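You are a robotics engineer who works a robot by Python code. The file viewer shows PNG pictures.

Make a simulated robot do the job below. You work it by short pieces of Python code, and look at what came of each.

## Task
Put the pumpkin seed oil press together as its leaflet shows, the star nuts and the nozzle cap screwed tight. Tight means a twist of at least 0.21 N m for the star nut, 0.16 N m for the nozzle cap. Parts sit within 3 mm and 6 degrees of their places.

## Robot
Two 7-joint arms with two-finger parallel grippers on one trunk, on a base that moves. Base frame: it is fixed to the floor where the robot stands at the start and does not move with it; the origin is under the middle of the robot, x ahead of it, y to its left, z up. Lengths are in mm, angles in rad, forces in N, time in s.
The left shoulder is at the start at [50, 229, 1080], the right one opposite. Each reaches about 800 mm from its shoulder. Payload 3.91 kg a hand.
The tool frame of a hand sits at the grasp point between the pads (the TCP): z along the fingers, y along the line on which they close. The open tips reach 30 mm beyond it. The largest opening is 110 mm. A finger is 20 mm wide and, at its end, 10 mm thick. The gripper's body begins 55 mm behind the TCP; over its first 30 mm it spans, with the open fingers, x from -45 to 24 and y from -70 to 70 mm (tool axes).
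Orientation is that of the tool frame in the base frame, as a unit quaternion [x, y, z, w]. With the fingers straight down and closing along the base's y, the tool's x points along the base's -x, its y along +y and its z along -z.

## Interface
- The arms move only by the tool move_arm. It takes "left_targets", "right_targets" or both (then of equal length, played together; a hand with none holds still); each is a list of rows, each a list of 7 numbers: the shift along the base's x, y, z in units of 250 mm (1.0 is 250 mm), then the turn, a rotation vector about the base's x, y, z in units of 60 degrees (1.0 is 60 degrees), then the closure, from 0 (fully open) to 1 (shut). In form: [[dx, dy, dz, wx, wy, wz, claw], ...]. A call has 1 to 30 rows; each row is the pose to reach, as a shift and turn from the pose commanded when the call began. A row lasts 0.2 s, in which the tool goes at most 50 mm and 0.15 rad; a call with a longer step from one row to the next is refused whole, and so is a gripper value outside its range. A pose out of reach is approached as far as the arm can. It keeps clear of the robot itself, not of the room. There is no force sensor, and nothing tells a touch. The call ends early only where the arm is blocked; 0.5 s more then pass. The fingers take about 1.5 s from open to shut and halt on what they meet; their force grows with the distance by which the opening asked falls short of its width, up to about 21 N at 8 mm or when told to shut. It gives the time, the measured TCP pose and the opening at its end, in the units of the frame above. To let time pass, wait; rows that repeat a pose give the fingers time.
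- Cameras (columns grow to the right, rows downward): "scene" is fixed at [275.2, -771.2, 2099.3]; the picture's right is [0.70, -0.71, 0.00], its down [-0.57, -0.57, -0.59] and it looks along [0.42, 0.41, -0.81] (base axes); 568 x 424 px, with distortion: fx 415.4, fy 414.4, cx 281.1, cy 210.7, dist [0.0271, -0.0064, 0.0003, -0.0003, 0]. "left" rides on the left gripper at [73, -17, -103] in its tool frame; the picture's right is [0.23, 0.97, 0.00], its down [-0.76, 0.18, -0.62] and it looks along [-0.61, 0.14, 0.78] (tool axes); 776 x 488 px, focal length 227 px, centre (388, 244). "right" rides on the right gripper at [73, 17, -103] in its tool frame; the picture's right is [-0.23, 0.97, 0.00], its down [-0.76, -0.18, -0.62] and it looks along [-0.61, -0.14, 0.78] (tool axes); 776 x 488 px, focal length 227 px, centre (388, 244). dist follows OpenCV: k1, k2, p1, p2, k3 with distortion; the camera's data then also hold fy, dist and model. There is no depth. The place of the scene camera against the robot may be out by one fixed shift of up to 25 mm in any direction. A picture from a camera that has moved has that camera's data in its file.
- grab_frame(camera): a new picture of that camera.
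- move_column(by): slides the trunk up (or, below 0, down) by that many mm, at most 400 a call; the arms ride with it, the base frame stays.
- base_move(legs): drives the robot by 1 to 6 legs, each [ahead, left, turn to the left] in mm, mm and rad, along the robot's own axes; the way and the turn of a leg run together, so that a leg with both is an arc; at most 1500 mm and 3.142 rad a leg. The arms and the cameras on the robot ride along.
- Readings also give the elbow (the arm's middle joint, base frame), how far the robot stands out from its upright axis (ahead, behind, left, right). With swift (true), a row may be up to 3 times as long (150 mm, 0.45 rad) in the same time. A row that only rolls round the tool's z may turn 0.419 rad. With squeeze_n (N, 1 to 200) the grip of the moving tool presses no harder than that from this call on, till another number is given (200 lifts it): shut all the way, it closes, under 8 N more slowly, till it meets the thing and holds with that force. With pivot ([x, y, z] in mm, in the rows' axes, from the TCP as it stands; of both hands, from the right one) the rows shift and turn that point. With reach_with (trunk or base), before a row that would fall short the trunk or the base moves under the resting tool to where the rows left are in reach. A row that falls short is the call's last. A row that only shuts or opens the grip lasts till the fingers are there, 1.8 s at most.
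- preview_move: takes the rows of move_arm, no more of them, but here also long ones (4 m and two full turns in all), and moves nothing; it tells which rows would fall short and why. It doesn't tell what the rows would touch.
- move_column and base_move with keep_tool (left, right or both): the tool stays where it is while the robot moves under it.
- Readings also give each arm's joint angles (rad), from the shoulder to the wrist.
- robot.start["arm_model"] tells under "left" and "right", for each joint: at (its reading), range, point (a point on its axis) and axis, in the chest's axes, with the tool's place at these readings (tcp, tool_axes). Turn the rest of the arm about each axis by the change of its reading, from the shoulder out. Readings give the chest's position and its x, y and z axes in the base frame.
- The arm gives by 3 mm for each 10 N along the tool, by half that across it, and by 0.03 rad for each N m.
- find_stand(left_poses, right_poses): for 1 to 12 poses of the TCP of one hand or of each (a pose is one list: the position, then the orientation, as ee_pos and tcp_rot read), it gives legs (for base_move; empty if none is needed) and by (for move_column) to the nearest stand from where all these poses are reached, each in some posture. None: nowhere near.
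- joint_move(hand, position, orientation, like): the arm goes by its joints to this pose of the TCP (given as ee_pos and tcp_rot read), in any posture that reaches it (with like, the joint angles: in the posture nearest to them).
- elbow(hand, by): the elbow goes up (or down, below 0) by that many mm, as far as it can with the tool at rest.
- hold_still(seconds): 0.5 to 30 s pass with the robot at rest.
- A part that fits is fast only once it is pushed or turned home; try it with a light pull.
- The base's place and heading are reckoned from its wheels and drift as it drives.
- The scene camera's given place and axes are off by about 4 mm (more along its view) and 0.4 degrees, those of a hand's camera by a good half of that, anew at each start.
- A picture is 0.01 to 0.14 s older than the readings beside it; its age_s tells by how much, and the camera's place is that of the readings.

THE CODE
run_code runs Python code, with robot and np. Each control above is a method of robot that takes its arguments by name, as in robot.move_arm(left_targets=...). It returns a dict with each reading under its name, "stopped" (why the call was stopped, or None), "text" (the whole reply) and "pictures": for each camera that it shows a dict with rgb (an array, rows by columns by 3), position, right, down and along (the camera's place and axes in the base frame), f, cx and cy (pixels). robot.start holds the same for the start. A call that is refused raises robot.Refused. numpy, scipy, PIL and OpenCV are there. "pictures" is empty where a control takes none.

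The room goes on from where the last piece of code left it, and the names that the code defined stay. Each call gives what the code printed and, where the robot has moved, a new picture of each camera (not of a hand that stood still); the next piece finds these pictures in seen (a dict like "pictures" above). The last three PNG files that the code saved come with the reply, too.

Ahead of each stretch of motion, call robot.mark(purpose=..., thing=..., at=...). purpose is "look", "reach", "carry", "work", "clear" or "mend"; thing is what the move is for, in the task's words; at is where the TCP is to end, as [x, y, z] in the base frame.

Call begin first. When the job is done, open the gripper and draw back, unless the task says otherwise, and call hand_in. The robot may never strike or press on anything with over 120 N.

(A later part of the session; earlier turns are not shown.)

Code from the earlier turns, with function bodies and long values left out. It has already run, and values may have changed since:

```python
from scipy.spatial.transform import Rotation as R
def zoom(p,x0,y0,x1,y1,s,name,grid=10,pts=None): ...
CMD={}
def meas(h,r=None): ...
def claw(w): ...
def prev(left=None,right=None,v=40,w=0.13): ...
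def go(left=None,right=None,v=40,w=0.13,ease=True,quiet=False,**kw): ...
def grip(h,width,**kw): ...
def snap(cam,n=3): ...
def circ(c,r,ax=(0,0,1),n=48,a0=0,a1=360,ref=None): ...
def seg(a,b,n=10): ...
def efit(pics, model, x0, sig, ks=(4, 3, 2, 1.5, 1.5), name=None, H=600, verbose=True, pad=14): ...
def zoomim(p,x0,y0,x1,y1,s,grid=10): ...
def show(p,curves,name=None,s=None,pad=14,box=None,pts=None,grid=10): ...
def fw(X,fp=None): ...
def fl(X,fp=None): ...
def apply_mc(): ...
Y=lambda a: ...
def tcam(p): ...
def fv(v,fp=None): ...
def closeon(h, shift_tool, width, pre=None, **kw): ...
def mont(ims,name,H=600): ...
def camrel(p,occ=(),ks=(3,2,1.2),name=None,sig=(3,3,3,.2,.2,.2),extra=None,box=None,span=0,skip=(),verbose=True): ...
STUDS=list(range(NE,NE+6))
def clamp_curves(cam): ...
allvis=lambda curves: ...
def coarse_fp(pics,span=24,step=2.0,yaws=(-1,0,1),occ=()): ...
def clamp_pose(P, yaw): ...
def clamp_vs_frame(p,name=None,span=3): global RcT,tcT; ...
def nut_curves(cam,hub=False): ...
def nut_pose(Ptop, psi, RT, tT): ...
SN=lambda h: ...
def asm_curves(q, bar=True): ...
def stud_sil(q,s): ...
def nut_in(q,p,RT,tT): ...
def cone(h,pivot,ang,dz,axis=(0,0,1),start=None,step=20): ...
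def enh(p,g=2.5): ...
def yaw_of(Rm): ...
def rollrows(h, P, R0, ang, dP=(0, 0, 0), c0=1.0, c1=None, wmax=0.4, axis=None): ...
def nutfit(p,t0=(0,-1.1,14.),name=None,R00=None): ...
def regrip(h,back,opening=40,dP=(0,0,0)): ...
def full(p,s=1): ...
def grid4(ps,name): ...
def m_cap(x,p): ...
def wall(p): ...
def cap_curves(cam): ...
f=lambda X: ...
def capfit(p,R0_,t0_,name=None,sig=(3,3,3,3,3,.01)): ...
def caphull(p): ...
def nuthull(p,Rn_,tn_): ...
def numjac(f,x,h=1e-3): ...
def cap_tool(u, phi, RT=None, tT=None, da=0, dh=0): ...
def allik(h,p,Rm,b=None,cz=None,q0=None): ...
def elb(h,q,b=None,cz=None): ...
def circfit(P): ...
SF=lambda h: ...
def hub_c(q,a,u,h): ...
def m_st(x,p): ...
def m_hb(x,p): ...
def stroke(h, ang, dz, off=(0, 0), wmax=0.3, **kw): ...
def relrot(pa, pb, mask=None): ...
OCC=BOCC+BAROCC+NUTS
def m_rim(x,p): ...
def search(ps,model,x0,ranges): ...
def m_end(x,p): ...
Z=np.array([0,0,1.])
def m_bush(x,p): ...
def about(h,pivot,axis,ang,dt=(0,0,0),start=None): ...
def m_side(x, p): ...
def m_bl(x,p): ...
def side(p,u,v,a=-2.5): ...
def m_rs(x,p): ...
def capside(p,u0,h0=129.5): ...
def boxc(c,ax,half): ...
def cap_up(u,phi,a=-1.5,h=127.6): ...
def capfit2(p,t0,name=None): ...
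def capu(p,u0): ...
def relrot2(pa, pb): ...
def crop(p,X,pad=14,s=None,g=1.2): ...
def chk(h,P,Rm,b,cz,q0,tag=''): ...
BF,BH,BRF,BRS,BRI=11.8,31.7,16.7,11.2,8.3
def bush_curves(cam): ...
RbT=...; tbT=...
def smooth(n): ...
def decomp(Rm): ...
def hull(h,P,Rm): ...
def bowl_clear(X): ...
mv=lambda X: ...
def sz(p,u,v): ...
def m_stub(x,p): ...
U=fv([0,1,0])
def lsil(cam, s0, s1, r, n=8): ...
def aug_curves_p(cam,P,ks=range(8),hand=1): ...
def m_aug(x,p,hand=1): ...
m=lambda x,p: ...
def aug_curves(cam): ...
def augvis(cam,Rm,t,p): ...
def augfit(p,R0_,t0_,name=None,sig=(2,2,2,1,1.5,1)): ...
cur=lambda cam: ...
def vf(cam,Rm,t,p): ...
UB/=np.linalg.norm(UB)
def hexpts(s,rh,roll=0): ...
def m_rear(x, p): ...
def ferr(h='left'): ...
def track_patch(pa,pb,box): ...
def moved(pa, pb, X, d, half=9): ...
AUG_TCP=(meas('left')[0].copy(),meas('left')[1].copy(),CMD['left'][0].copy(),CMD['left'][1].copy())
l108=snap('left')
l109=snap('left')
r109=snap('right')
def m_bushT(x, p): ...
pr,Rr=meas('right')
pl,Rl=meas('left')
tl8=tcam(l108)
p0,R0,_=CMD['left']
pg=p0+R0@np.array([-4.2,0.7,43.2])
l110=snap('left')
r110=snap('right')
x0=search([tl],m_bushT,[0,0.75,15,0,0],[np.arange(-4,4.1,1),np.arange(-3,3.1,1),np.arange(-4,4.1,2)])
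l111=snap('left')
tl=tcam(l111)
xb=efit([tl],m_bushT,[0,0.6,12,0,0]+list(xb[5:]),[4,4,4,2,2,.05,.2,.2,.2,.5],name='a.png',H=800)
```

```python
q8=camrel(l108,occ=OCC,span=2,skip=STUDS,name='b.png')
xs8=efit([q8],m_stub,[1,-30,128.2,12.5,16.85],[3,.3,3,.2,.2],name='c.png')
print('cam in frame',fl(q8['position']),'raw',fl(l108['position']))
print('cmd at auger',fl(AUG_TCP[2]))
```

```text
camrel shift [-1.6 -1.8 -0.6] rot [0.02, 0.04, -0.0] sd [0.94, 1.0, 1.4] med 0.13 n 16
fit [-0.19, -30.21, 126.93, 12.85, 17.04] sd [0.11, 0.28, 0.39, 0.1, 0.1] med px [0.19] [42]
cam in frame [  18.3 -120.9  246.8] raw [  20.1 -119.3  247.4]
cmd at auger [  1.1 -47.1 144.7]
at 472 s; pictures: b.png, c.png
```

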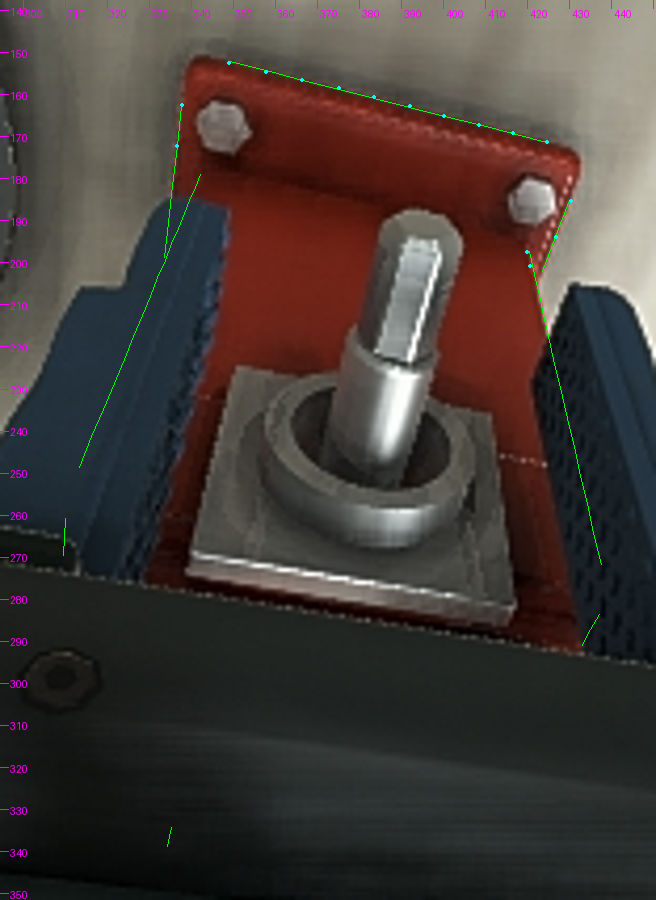

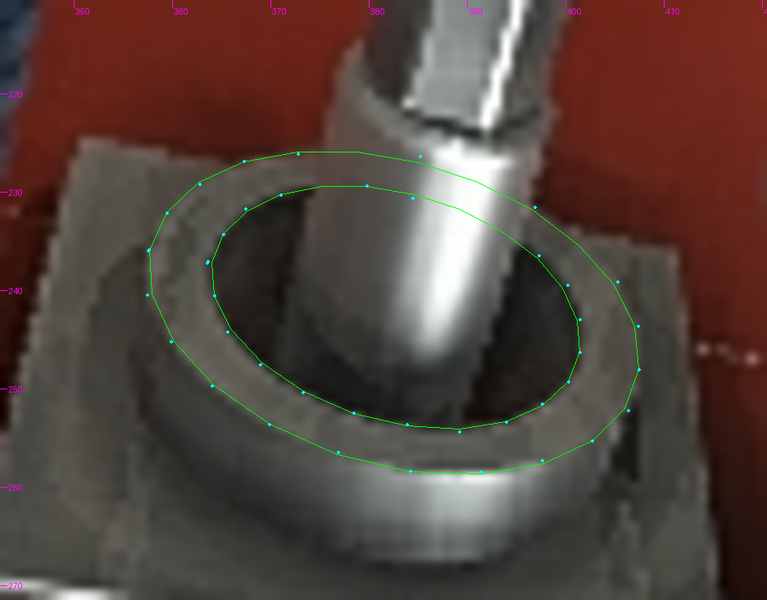

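```python
PB0=fw([1.9,-105,139.5])
p0,R0,_=CMD['left']
W=[(p0+np.array([20,21,0]),Y(222),1.0),(fw([0,-135,141]),Y(110),1.0),(fw([1.9,-120,139.5]),Y(96.4),1.0),(PB0,Y(96.4),1.0,15)]
W[1]=(fw([-12,-150,146]),Y(125),1.0)
r=prev(left=W,w=0.13)
if 'short' not in r['text']:
    robot.mark(purpose='clear',thing='bush',at=CMD['right'][0].tolist())
    grip('right',44)
    robot.mark(purpose='carry',thing='bush',at=PB0.tolist())
    go(left=W,w=0.13)
    l112=snap('left'); r112=snap('right'); apply_mc()
    mont([zoomim(enh(l112,1.3),330,180,440,310,7),zoomim(enh(r112,1.4),370,40,490,170,7)],'a.png',900)
```

```text
21 rows: every row is in reach
t 472.8 stopped None base [240.0, -4.5, -0.48] chest z 1179.9
  left [ 668.2   50.7 1033.7] err [ 1.5  0.8 -0.8] 0.5deg w 33.4 elbow [649.7, 348.6, 1211.4] q [1.801, 1.122, -1.665, 2.217, -1.419, 1.607, 2.353]
  right [ 636.    19.3 1018.6] err [ 1.  -0.7 -1.4] 0.1deg w 43.6 elbow [373.8, -384.9, 992.8] q [0.915, 0.232, -1.525, 1.953, -0.354, -0.421, 1.265]
t 477.5 stopped None base [240.0, -4.5, -0.48] chest z 1178.5
  left [760.1 197.9 993.7] err [ 0.5  1.9 -0.1] 0.2deg w 33.4 elbow [571.7, 431.8, 1179.6] q [1.665, 1.501, -1.653, 1.981, -1.56, 1.578, -0.503]
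  right [ 636.    19.3 1018.5] err [ 1.  -0.7 -1.5] 0.2deg w 43.6 elbow [377.3, -387.4, 991.1] q [0.92, 0.23, -1.525, 1.955, -0.351, -0.424, 1.265]
at 477 s; pictures: scene, right, left, a.png
```

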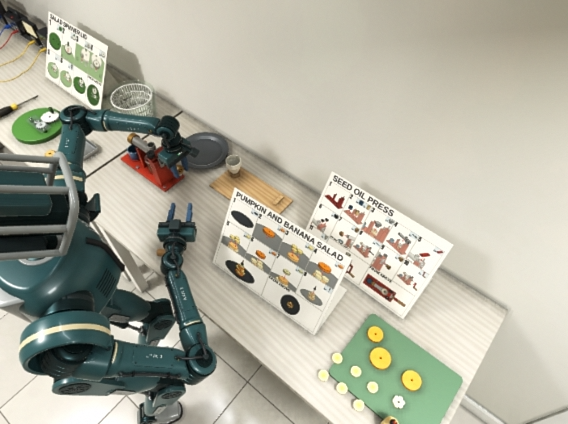

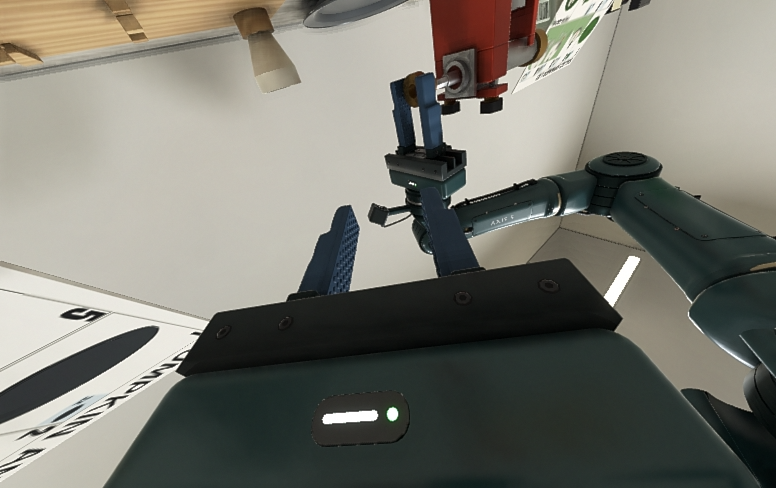

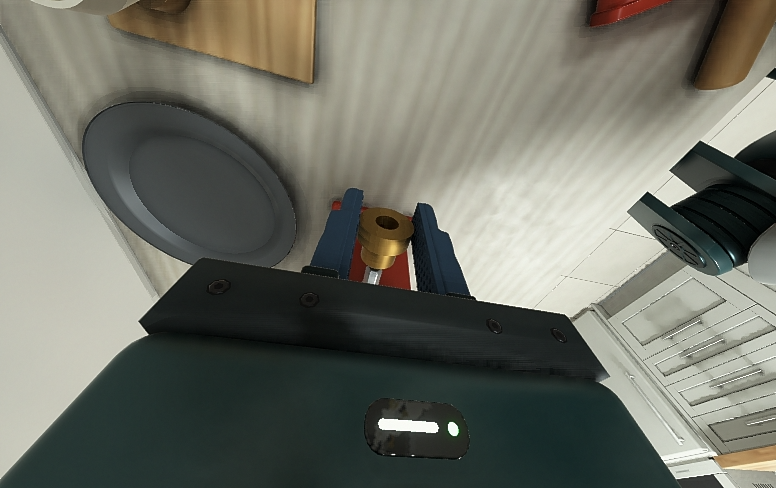

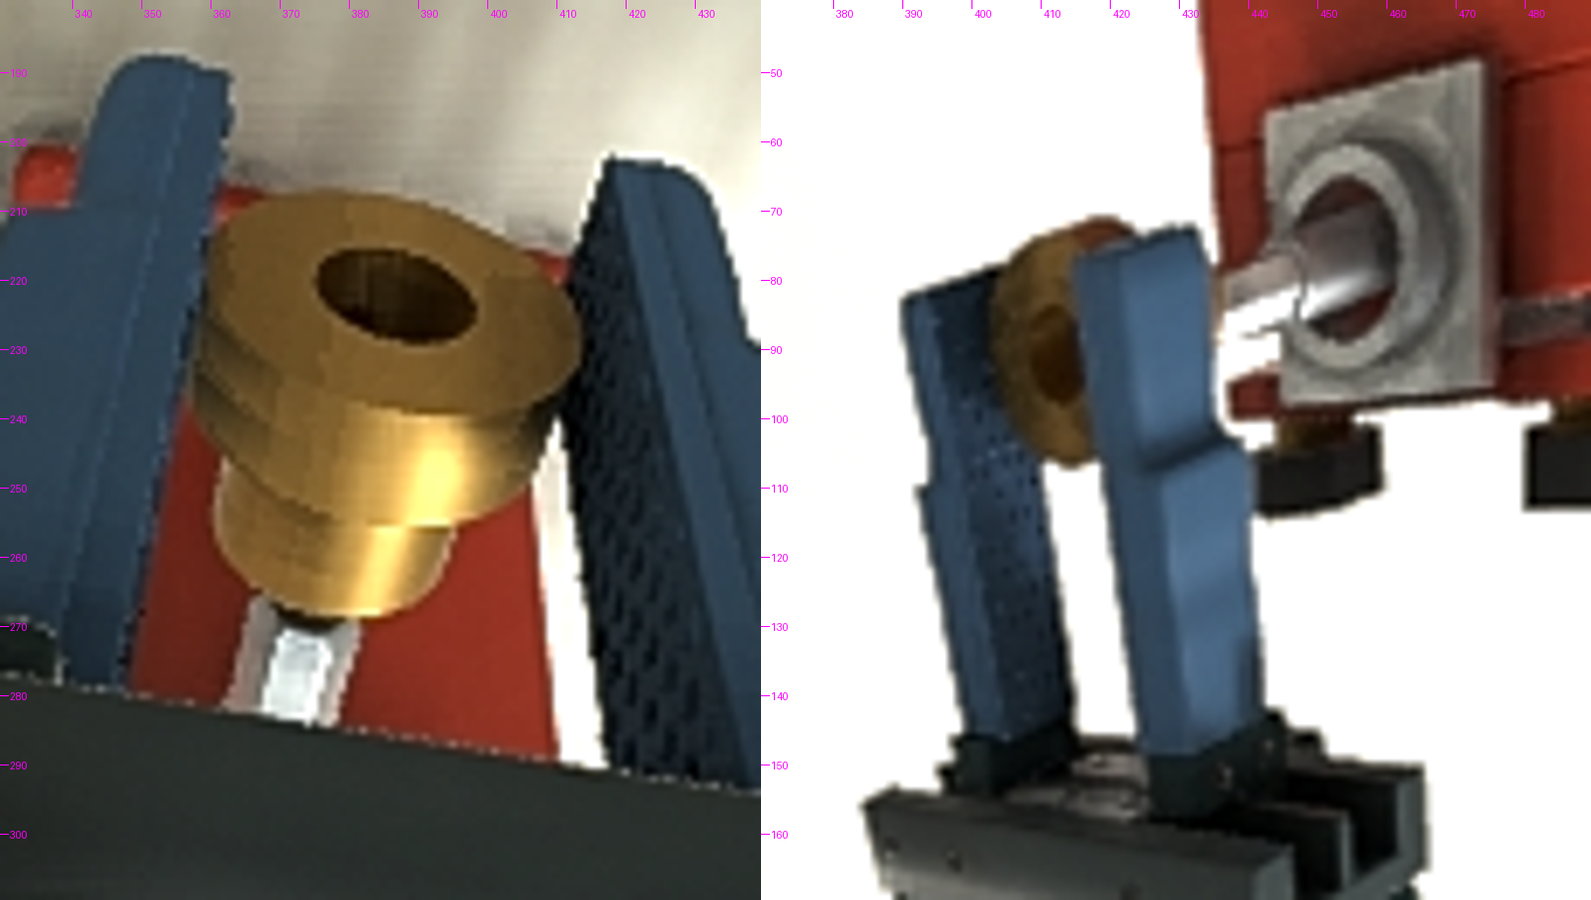

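```python
def m_hexT(x,p):
    ex,ey,ez,yaw,roll=x
    Rm=np.array([[-1,0,0],[0,1,0],[0,0,-1.]])@R.from_euler('z',yaw,degrees=True).as_matrix(); t=np.array([ex,ey,ez])
    H0=hexpts(3,5.8,roll); H1=hexpts(13,5.8,roll); E=hexpts(0,5.8,roll)
    out=[seg(H0[i],H1[i],6) for i in (0,1,4,5)]+[seg(E[5]*.8+E[6]*.2,E[5]*.2+E[6]*.8,4)]
    return [c@Rm.T+t for c in out]
tl=tcam(l112)
xb=efit([tl],m_bushT,list(xb),[4,4,4,2,2,.05,.2,.2,.2,.5],name='a.png',H=700)
xh=efit([tl],m_hexT,[-37,0,12,0.4,-2],[3,3,.3,.5,2],name='b.png',H=700,ks=(2,1.5,1.2))
# right picture: stub, then the flange's outer face
xs=efit([r112],m_stub,[1,-30,128.2,12.7,16.95],[4,.3,4,.1,.1],ks=(3,2,1.5,1.2))
def m_fl(x,p):
    a,u,h=x; c=fw([a,u,h]); e=np.cross(U,Z)
    return [circ(c,7.3,U,n=14,a0=-10,a1=190,ref=Z),circ(c,16.9,U,n=20,a0=5,a1=185,ref=Z)]
x0=search([r112],m_fl,[1,-104,128],[np.arange(-5,5.1,1),[0],np.arange(-5,5.1,1)])
xf=efit([r112],m_fl,x0,[4,.3,4],ks=(2,1.5,1.2))
show(enh(r112,1.3),m_fl(xf,r112)+m_stub(xs,r112),'c.png')
```

```text
fit [0.94, 0.42, 11.59, -0.01, -0.04, 16.86, 7.1, 11.7, 11.82, 28.01] sd [0.51, 0.16, 0.78, 0.33, 0.41, 0.05, 0.1, 0.13, 0.16, 0.31] med px [0.12] [68]
fit [-36.79, 0.53, 11.97, 0.39, -1.46] sd [0.38, 0.13, 0.3, 0.49, 1.52] med px [0.19] [19]
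fit [0.2, -29.99, 127.47, 12.69, 16.95] sd [0.3, 0.3, 0.14, 0.08, 0.08] med px [0.12] [42]
fit [-0.07, -103.98, 124.82] sd [0.41, 0.3, 0.15] med px [0.12] [31]
at 477 s; pictures: a.png, b.png, c.png
```

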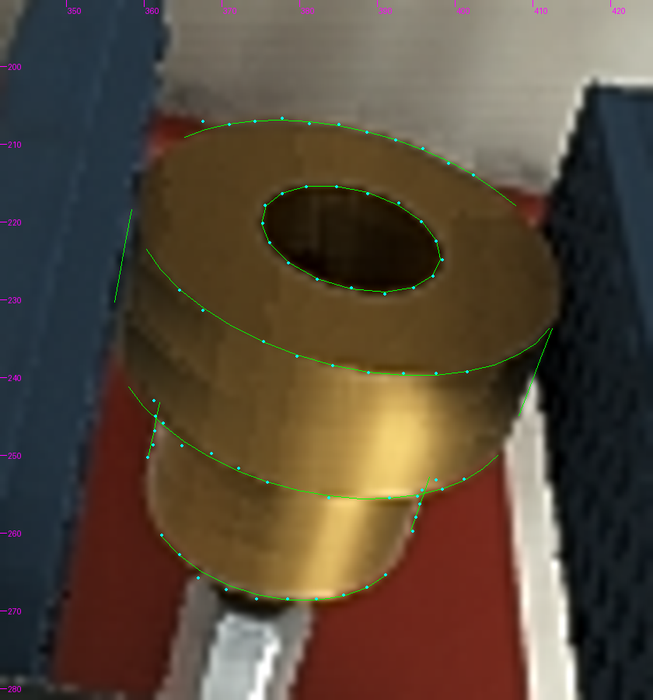

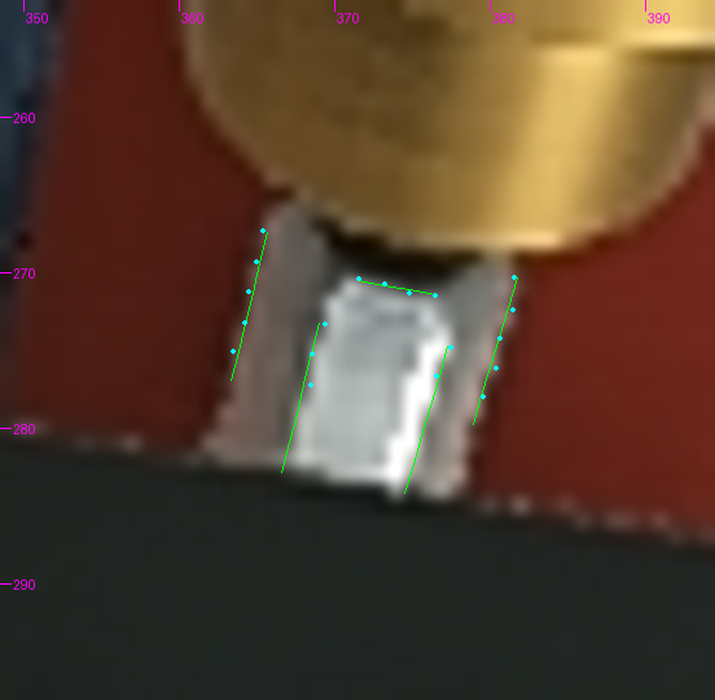

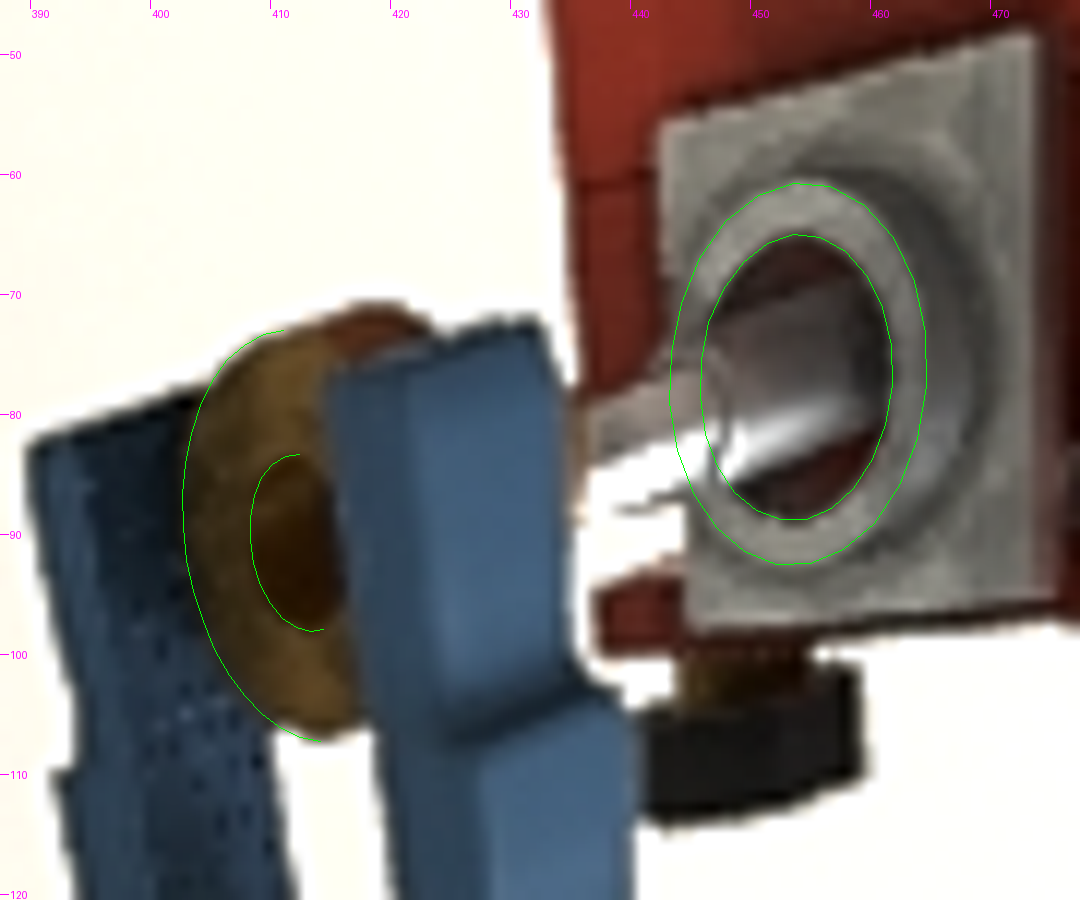

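```python
def m_hexW(x,p):
    a,u,h,roll=x
    Rm=np.array([UB,np.cross(Z,UB),Z]).T; t=fw([a,u,h]); cam=(p['position']-t)@Rm
    H0=hexpts(2,5.8,roll); H1=hexpts(15,5.8,roll); E=hexpts(0,5.6,roll)
    out=[seg(E[i]*.85+E[i+1]*.15,E[i]*.15+E[i+1]*.85,4) for i in range(6)]+[seg(H0[i],H1[i],6) for i in (0,2)]+lsil(cam,20,34,7,6)
    return [c@Rm.T+t for c in out]
for p in (r109,r110):
    xs_=efit([p],m_stub,[0.2,-30,127.5,12.7,16.95],[4,.3,4,.1,.1],ks=(3,2,1.5,1.2))
    xe=efit([p],m_hexW,[0.5,-66.6,127,0],[3,.3,3,2],ks=(2,1.5,1.2,1.2))
    print('hex end - stub',xe[0]-xs_[0],xe[2]-xs_[2])
mont([show(enh(r110,1.0),m_hexW(xe,r110),'/tmp/x.png',pad=8),zoomim(r110,424,62,468,102,14)],'a.png',800)
```

```text
fit [1.09, -30.01, 127.61, 12.69, 16.96] sd [0.3, 0.3, 0.14, 0.08, 0.08] med px [0.15] [45]
fit [1.31, -66.59, 126.75, -0.89] sd [0.4, 0.3, 0.13, 1.81] med px [0.33] [43]
hex end - stub 0.22211354878901268 -0.8592245320352987
fit [0.13, -30.0, 127.88, 12.7, 16.95] sd [0.29, 0.3, 0.13, 0.08, 0.08] med px [0.12] [45]
fit [0.25, -66.59, 126.91, -0.59] sd [0.4, 0.3, 0.14, 1.82] med px [0.31] [39]
hex end - stub 0.11948776039062017 -0.9652457099894036
at 477 s; pictures: a.png
```

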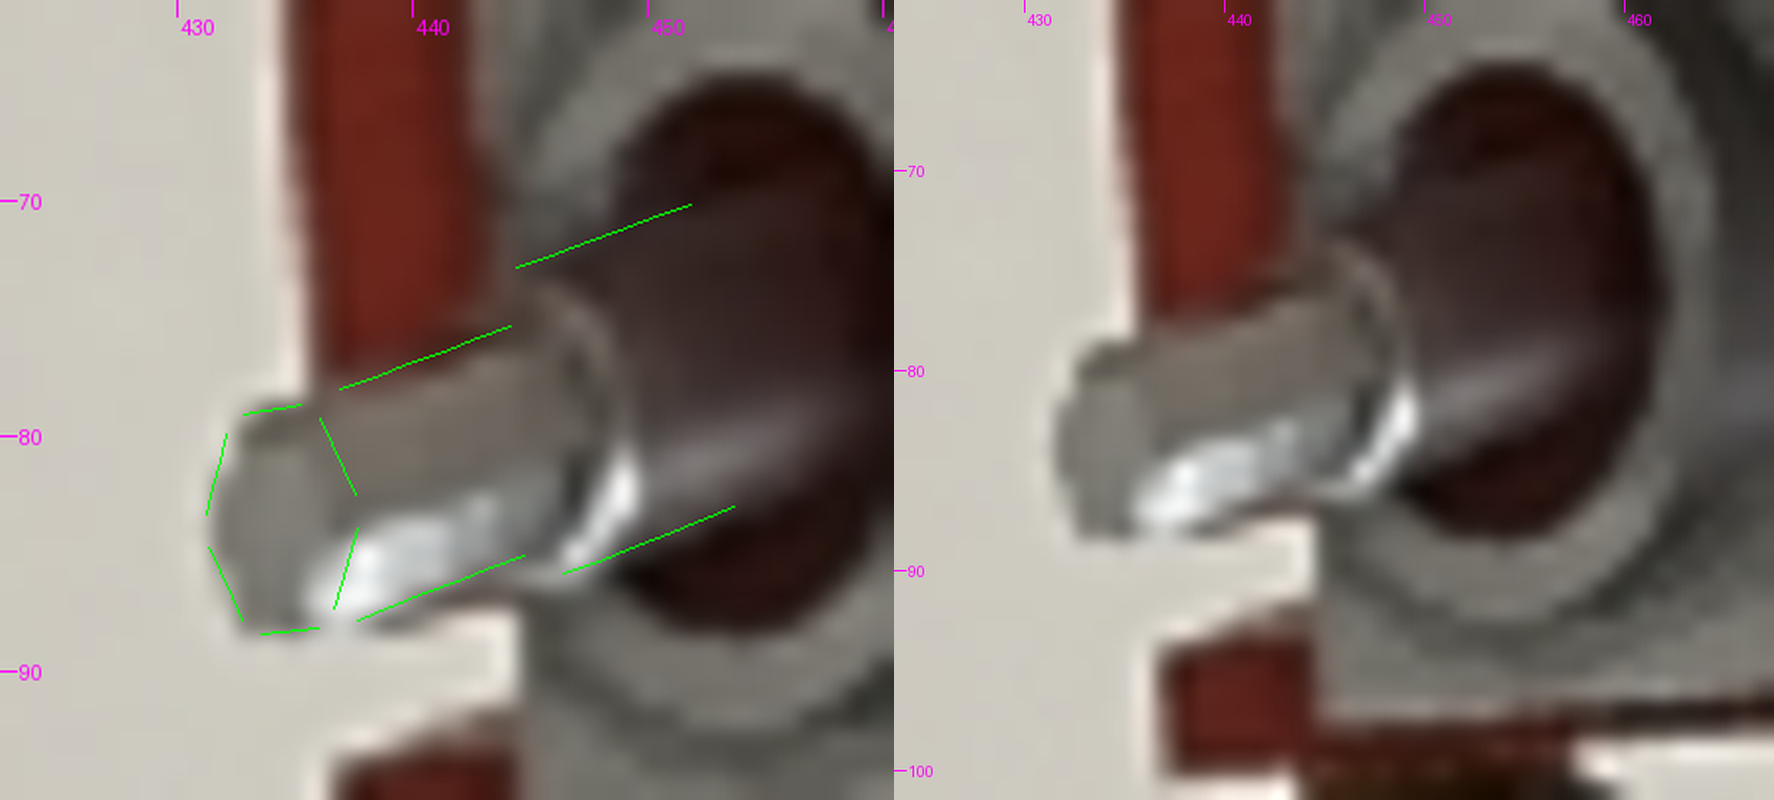

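```python
p0,R0,_=CMD['left']; p1=p0+fv([0.2,0,1.9])+UB*1.5; p2=p1+UB*17
robot.mark(purpose='carry',thing='bush',at=(p0+fv([0.2,0,1.9])+UB*62).tolist())
go(left=[(p1,R0,1.0,2),(p2,R0,1.0,6)])
def bushchk(name='a.png'):
    global lL,rR,xb
    lL=snap('left'); rR=snap('right'); apply_mc(); tl=tcam(lL)
    xb=efit([tl],m_bushT,list(xb),[4,4,4,2,2,.05,.2,.2,.2,.5],ks=(2,1.5,1.2))
    xs=efit([rR],m_stub,[0.2,-30,127.5,12.7,16.95],[4,.3,4,.1,.1],ks=(2,1.5,1.2))
    u=fl(meas('left')[0])[1]-0.9
    x0=search([rR],m_fl,[0,u,127],[np.arange(-3,3.1,1),[0],np.arange(-3,3.1,1)])
    xf=efit([rR],m_fl,x0,[4,.3,4],ks=(2,1.5,1.2))
    print('ferr',ferr(),'u',u,'bush-stub',xf[0]-xs[0],xf[2]-xs[2])
    mont([zoomim(enh(lL,1.2),330,180,440,310,7),show(enh(rR,1.3),m_fl(xf,rR)+m_stub(xs,rR),'/tmp/x.png')],name,800)
bushchk(); l113,r113=lL,rR
```

```text
t 479.0 stopped None base [240.0, -4.5, -0.48] chest z 1178.5
  left [759.2 215.9 996.1] err [1.5 1.5 0.3] 0.2deg w 33.4 elbow [558.5, 440.2, 1180.6] q [1.667, 1.548, -1.642, 1.979, -1.56, 1.588, -0.55]
  right [ 636.    19.3 1018.5] err [ 1.  -0.7 -1.5] 0.2deg w 43.6 elbow [377.3, -387.4, 991.1] q [0.92, 0.23, -1.525, 1.955, -0.351, -0.424, 1.265]
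fit [0.95, 0.44, 11.57, -0.06, 0.06, 16.86, 7.08, 11.7, 11.79, 28.06] sd [0.5, 0.15, 0.76, 0.33, 0.42, 0.05, 0.1, 0.13, 0.16, 0.31] med px [0.12] [65]
fit [0.22, -30.01, 127.47, 12.72, 16.95] sd [0.29, 0.3, 0.14, 0.08, 0.08] med px [0.15] [43]
fit [1.29, -86.06, 127.47] sd [0.39, 0.3, 0.16] med px [0.13] [32]
ferr [1.6 1.3 0.3] u -86.06459512667683 bush-stub 1.0765683265392727 -0.002184693650178815
at 479 s; pictures: scene, left, a.png
```

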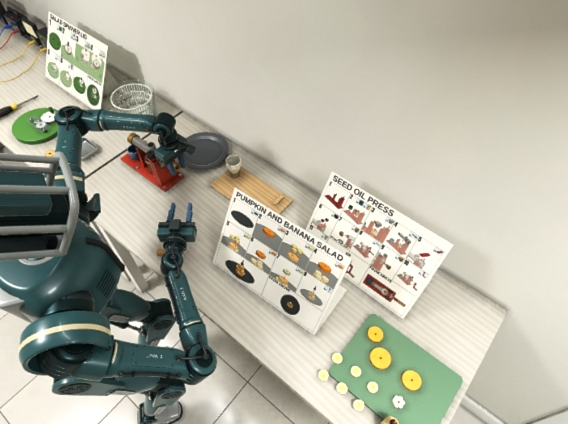

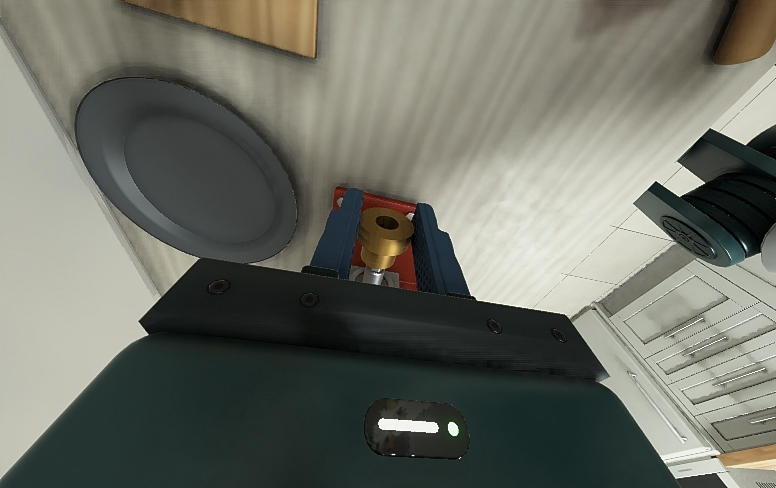

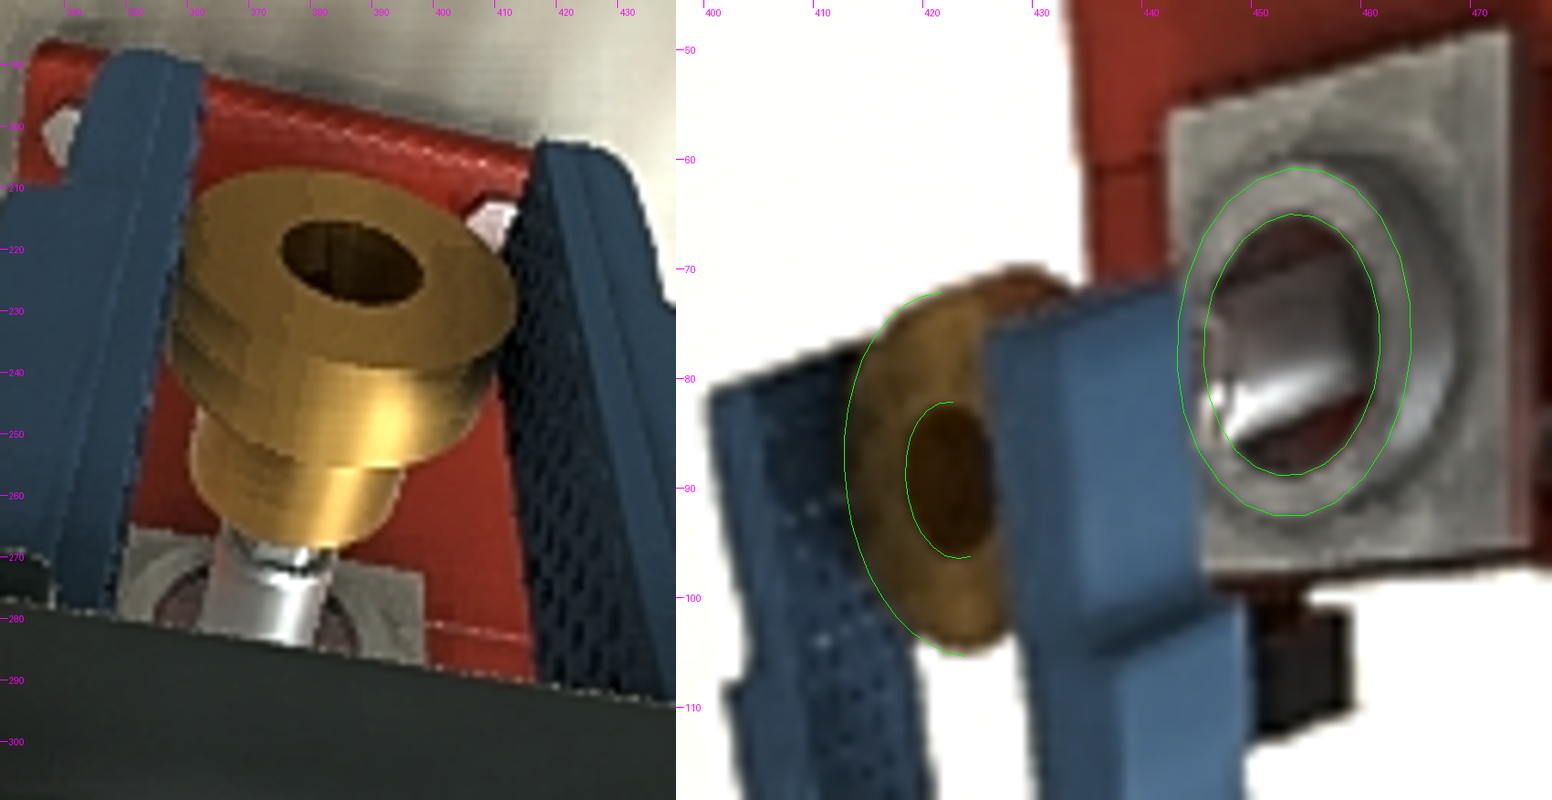

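```python
def m_shaftT(x,p):
    ex,ey,ez=x; Rm=np.array([[-1,0,0],[0,1,0],[0,0,-1.]]); t=np.array([ex,ey,ez]); cam=(p['position']-t)@Rm
    out=lsil(cam,1.5,9,7,8)+[circ([0.5,0,0],7,(1,0,0),n=10,a0=-60,a1=60,ref=(0,0,1))]
    return [c@Rm.T+t for c in out]
tl=tcam(l113)
xsh=efit([tl],m_shaftT,[-38,0.8,12],[3,3,.2],ks=(2,1.5,1.2,1),name='a.png',H=700)
```

```text
fit [-36.09, 1.14, 12.01] sd [0.3, 0.1, 0.2] med px [0.2] [25]
at 479 s; pictures: a.png
```

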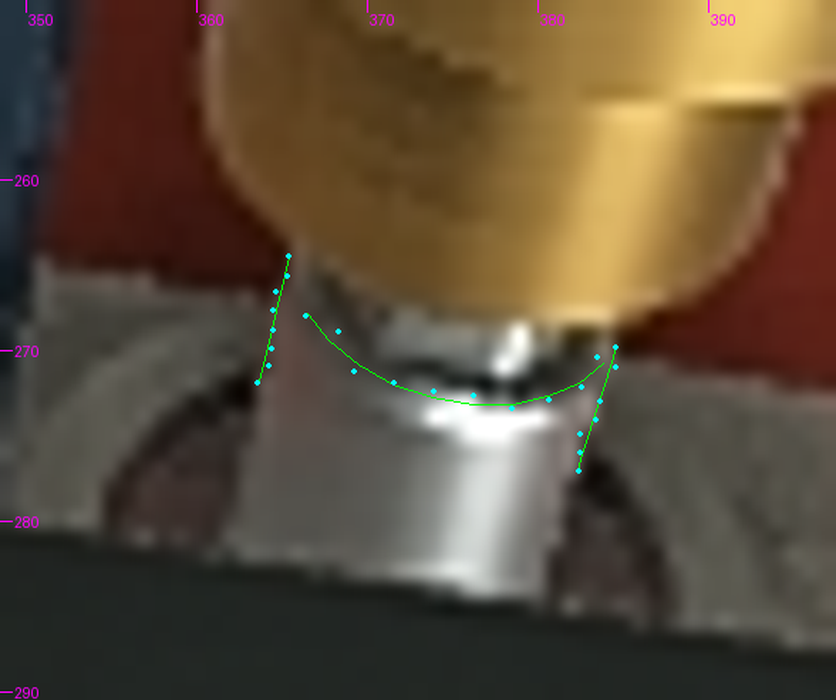

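```python
p0,R0,_=CMD['left']; p1=p0+fv([-0.5,0,-0.3])+UB*2; p2=p1+UB*18
go(left=[(p1,R0,1.0,2.5),(p2,R0,1.0,4)])
bushchk(); l114,r114=lL,rR
```

```text
t 481.4 stopped None base [240.0, -4.5, -0.48] chest z 1178.5
  left [755.1 234.8 995.4] err [ 0.2  0.6 -0.2] 0.2deg w 33.4 elbow [543.7, 449.1, 1180.1] q [1.66, 1.604, -1.634, 1.986, -1.564, 1.593, -0.6]
  right [ 636.2   19.4 1018.4] err [ 1.2 -0.6 -1.6] 0.2deg w 43.6 elbow [377.3, -387.4, 991.1] q [0.92, 0.23, -1.525, 1.955, -0.351, -0.424, 1.265]
fit [0.88, 0.46, 11.68, -0.06, 0.19, 16.86, 7.09, 11.72, 11.76, 28.07] sd [0.51, 0.15, 0.76, 0.35, 0.43, 0.05, 0.1, 0.14, 0.16, 0.32] med px [0.13] [61]
fit [0.1, -30.0, 127.57, 12.68, 16.95] sd [0.3, 0.3, 0.18, 0.09, 0.09] med px [0.15] [31]
fit [-1.07, -66.86, 127.05] sd [0.42, 0.3, 0.15] med px [0.15] [26]
ferr [ 0.2  0.6 -0.2] u -66.85083388046073 bush-stub -1.1682659215424964 -0.5255703371374523
at 481 s; pictures: scene, right, left, a.png
```

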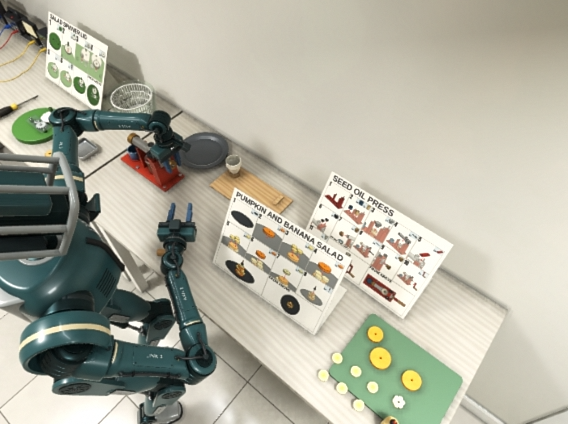

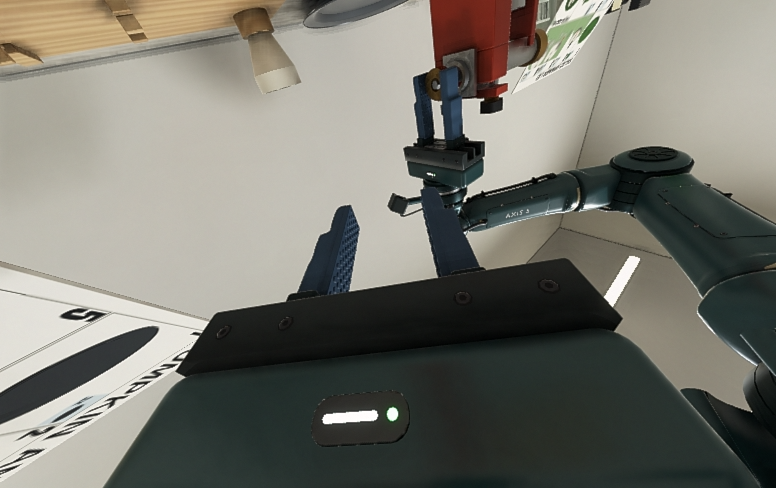

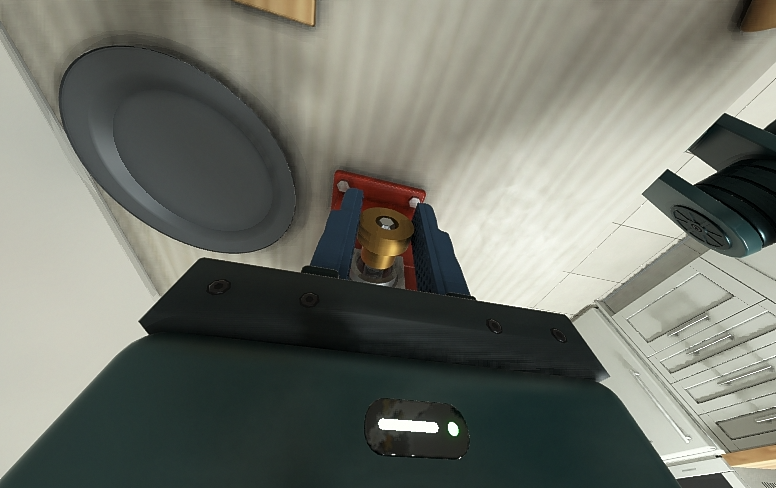

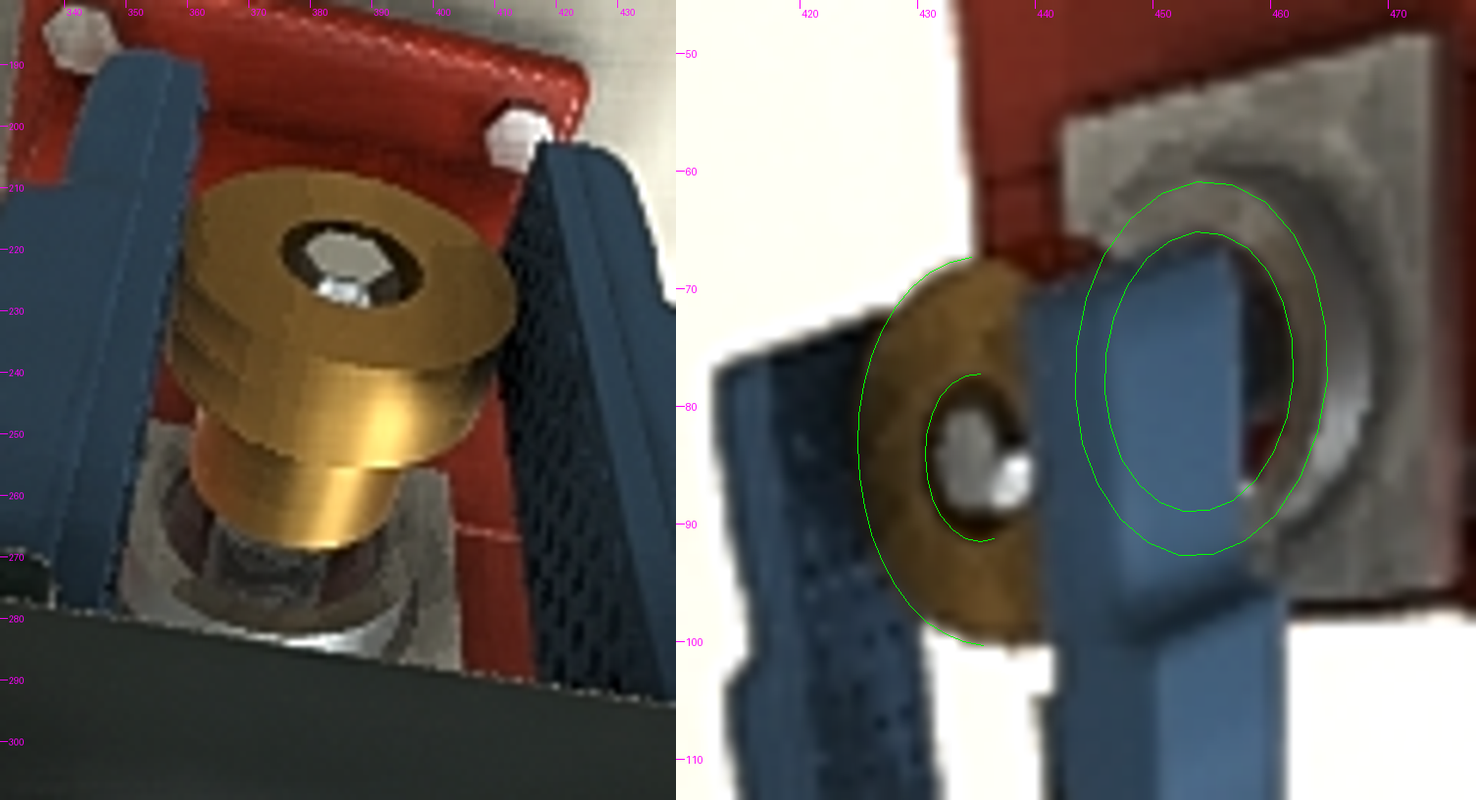

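```python
p0,R0,_=CMD['left']; p2=p0+fv([0.2,0,0.3])+UB*25
robot.mark(purpose='work',thing='bush',at=p2.tolist())
go(left=[(p2,R0,1.0,4)])
bushchk(); l115,r115=lL,rR
```

```text
t 483.4 stopped None base [240.0, -4.6, -0.48] chest z 1178.5
  left [753.2 259.3 995.5] err [ 0.9  0.2 -0.5] 0.4deg w 33.4 elbow [524.0, 458.1, 1177.6] q [1.653, 1.667, -1.621, 1.974, -1.564, 1.599, -0.674]
  right [ 636.1   18.9 1018.4] err [ 1.1 -1.1 -1.6] 0.2deg w 43.6 elbow [377.3, -387.4, 991.1] q [0.92, 0.23, -1.525, 1.955, -0.351, -0.424, 1.265]
fit [0.21, 0.47, 12.54, -1.11, 0.03, 16.86, 6.99, 11.74, 11.79, 27.88] sd [0.55, 0.17, 0.82, 0.44, 0.47, 0.05, 0.11, 0.15, 0.16, 0.4] med px [0.18] [54]
fit [0.55, -30.0, 127.69, 12.67, 16.96] sd [0.42, 0.3, 0.22, 0.09, 0.09] med px [0.21] [20]
fit [0.12, -42.29, 127.79] sd [0.39, 0.3, 0.19] med px [0.23] [27]
ferr [ 1.   0.1 -0.5] u -42.28326489189776 bush-stub -0.43194366524404587 0.10447426385042036
at 483 s; pictures: scene, right, left, a.png
```

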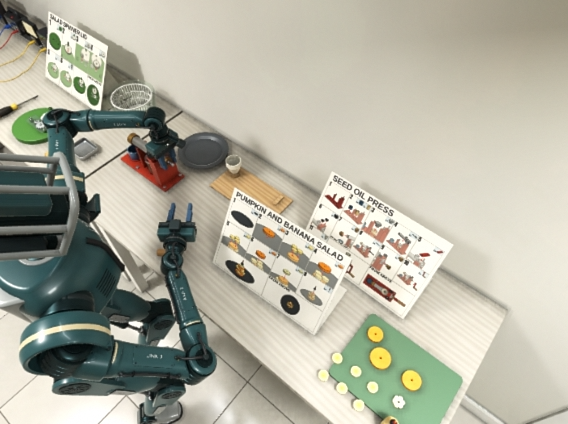

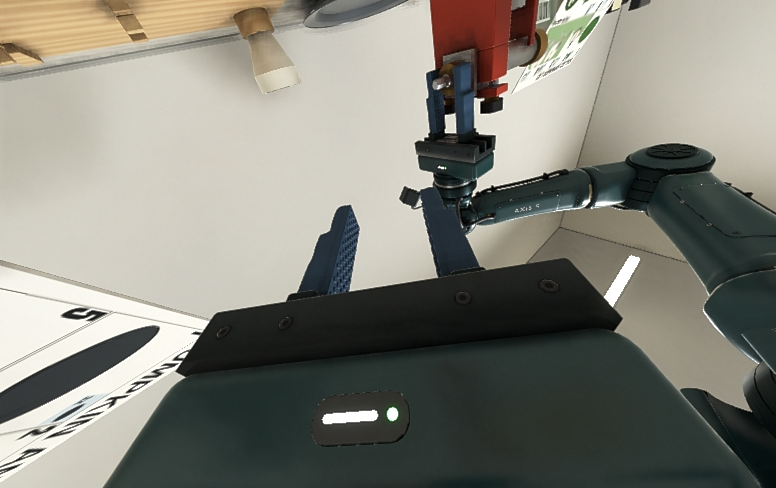

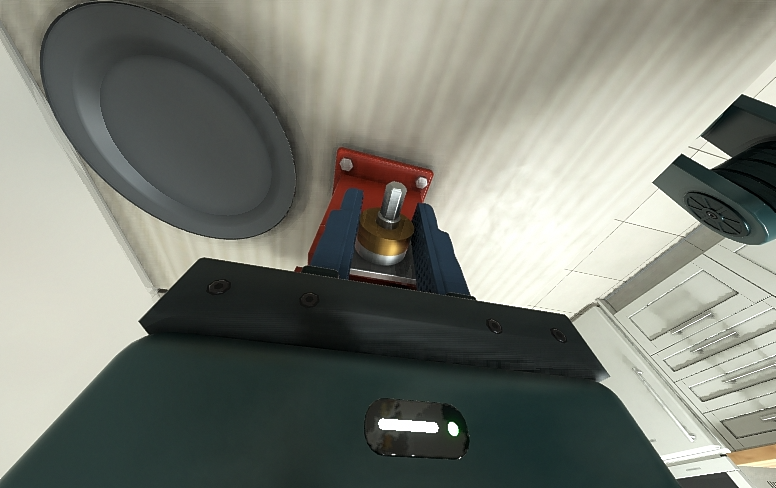

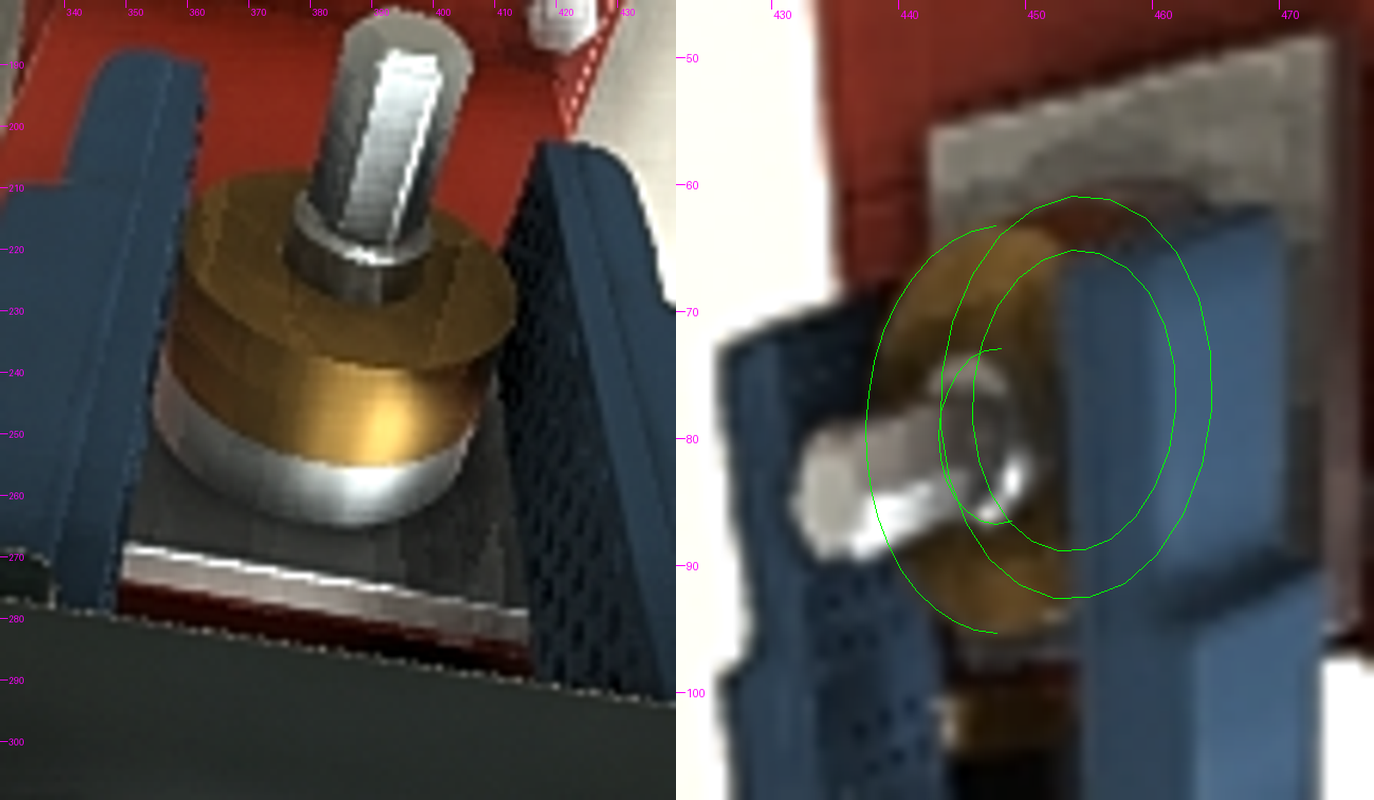

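```python
p0,R0,_=CMD['left']; PBH=p0.copy(); p2=p0+UB*3.2
robot.mark(purpose='work',thing='bush',at=p2.tolist())
go(left=[(p2,R0,1.0,1.6)])
l116=snap('left'); r116=snap('right'); apply_mc(); print(ferr())
mont([zoomim(enh(p,1.2),340,175,430,290,7) for p in (l115,l116)],'a.png',900)
```

```text
t 484.4 stopped None base [240.0, -4.6, -0.48] chest z 1178.1
  left [753.2 259.6 995.6] err [ 1.3 -2.7 -0.4] 0.4deg w 33.3 elbow [526.1, 460.1, 1177.3] q [1.653, 1.67, -1.62, 1.972, -1.56, 1.593, -0.681]
  right [ 636.    17.6 1018.6] err [ 1.  -2.4 -1.4] 0.3deg w 43.6 elbow [377.3, -387.4, 991.1] q [0.918, 0.23, -1.525, 1.955, -0.351, -0.424, 1.265]
[ 1.  -2.8 -0.4]
at 484 s; pictures: scene, right, a.png
```

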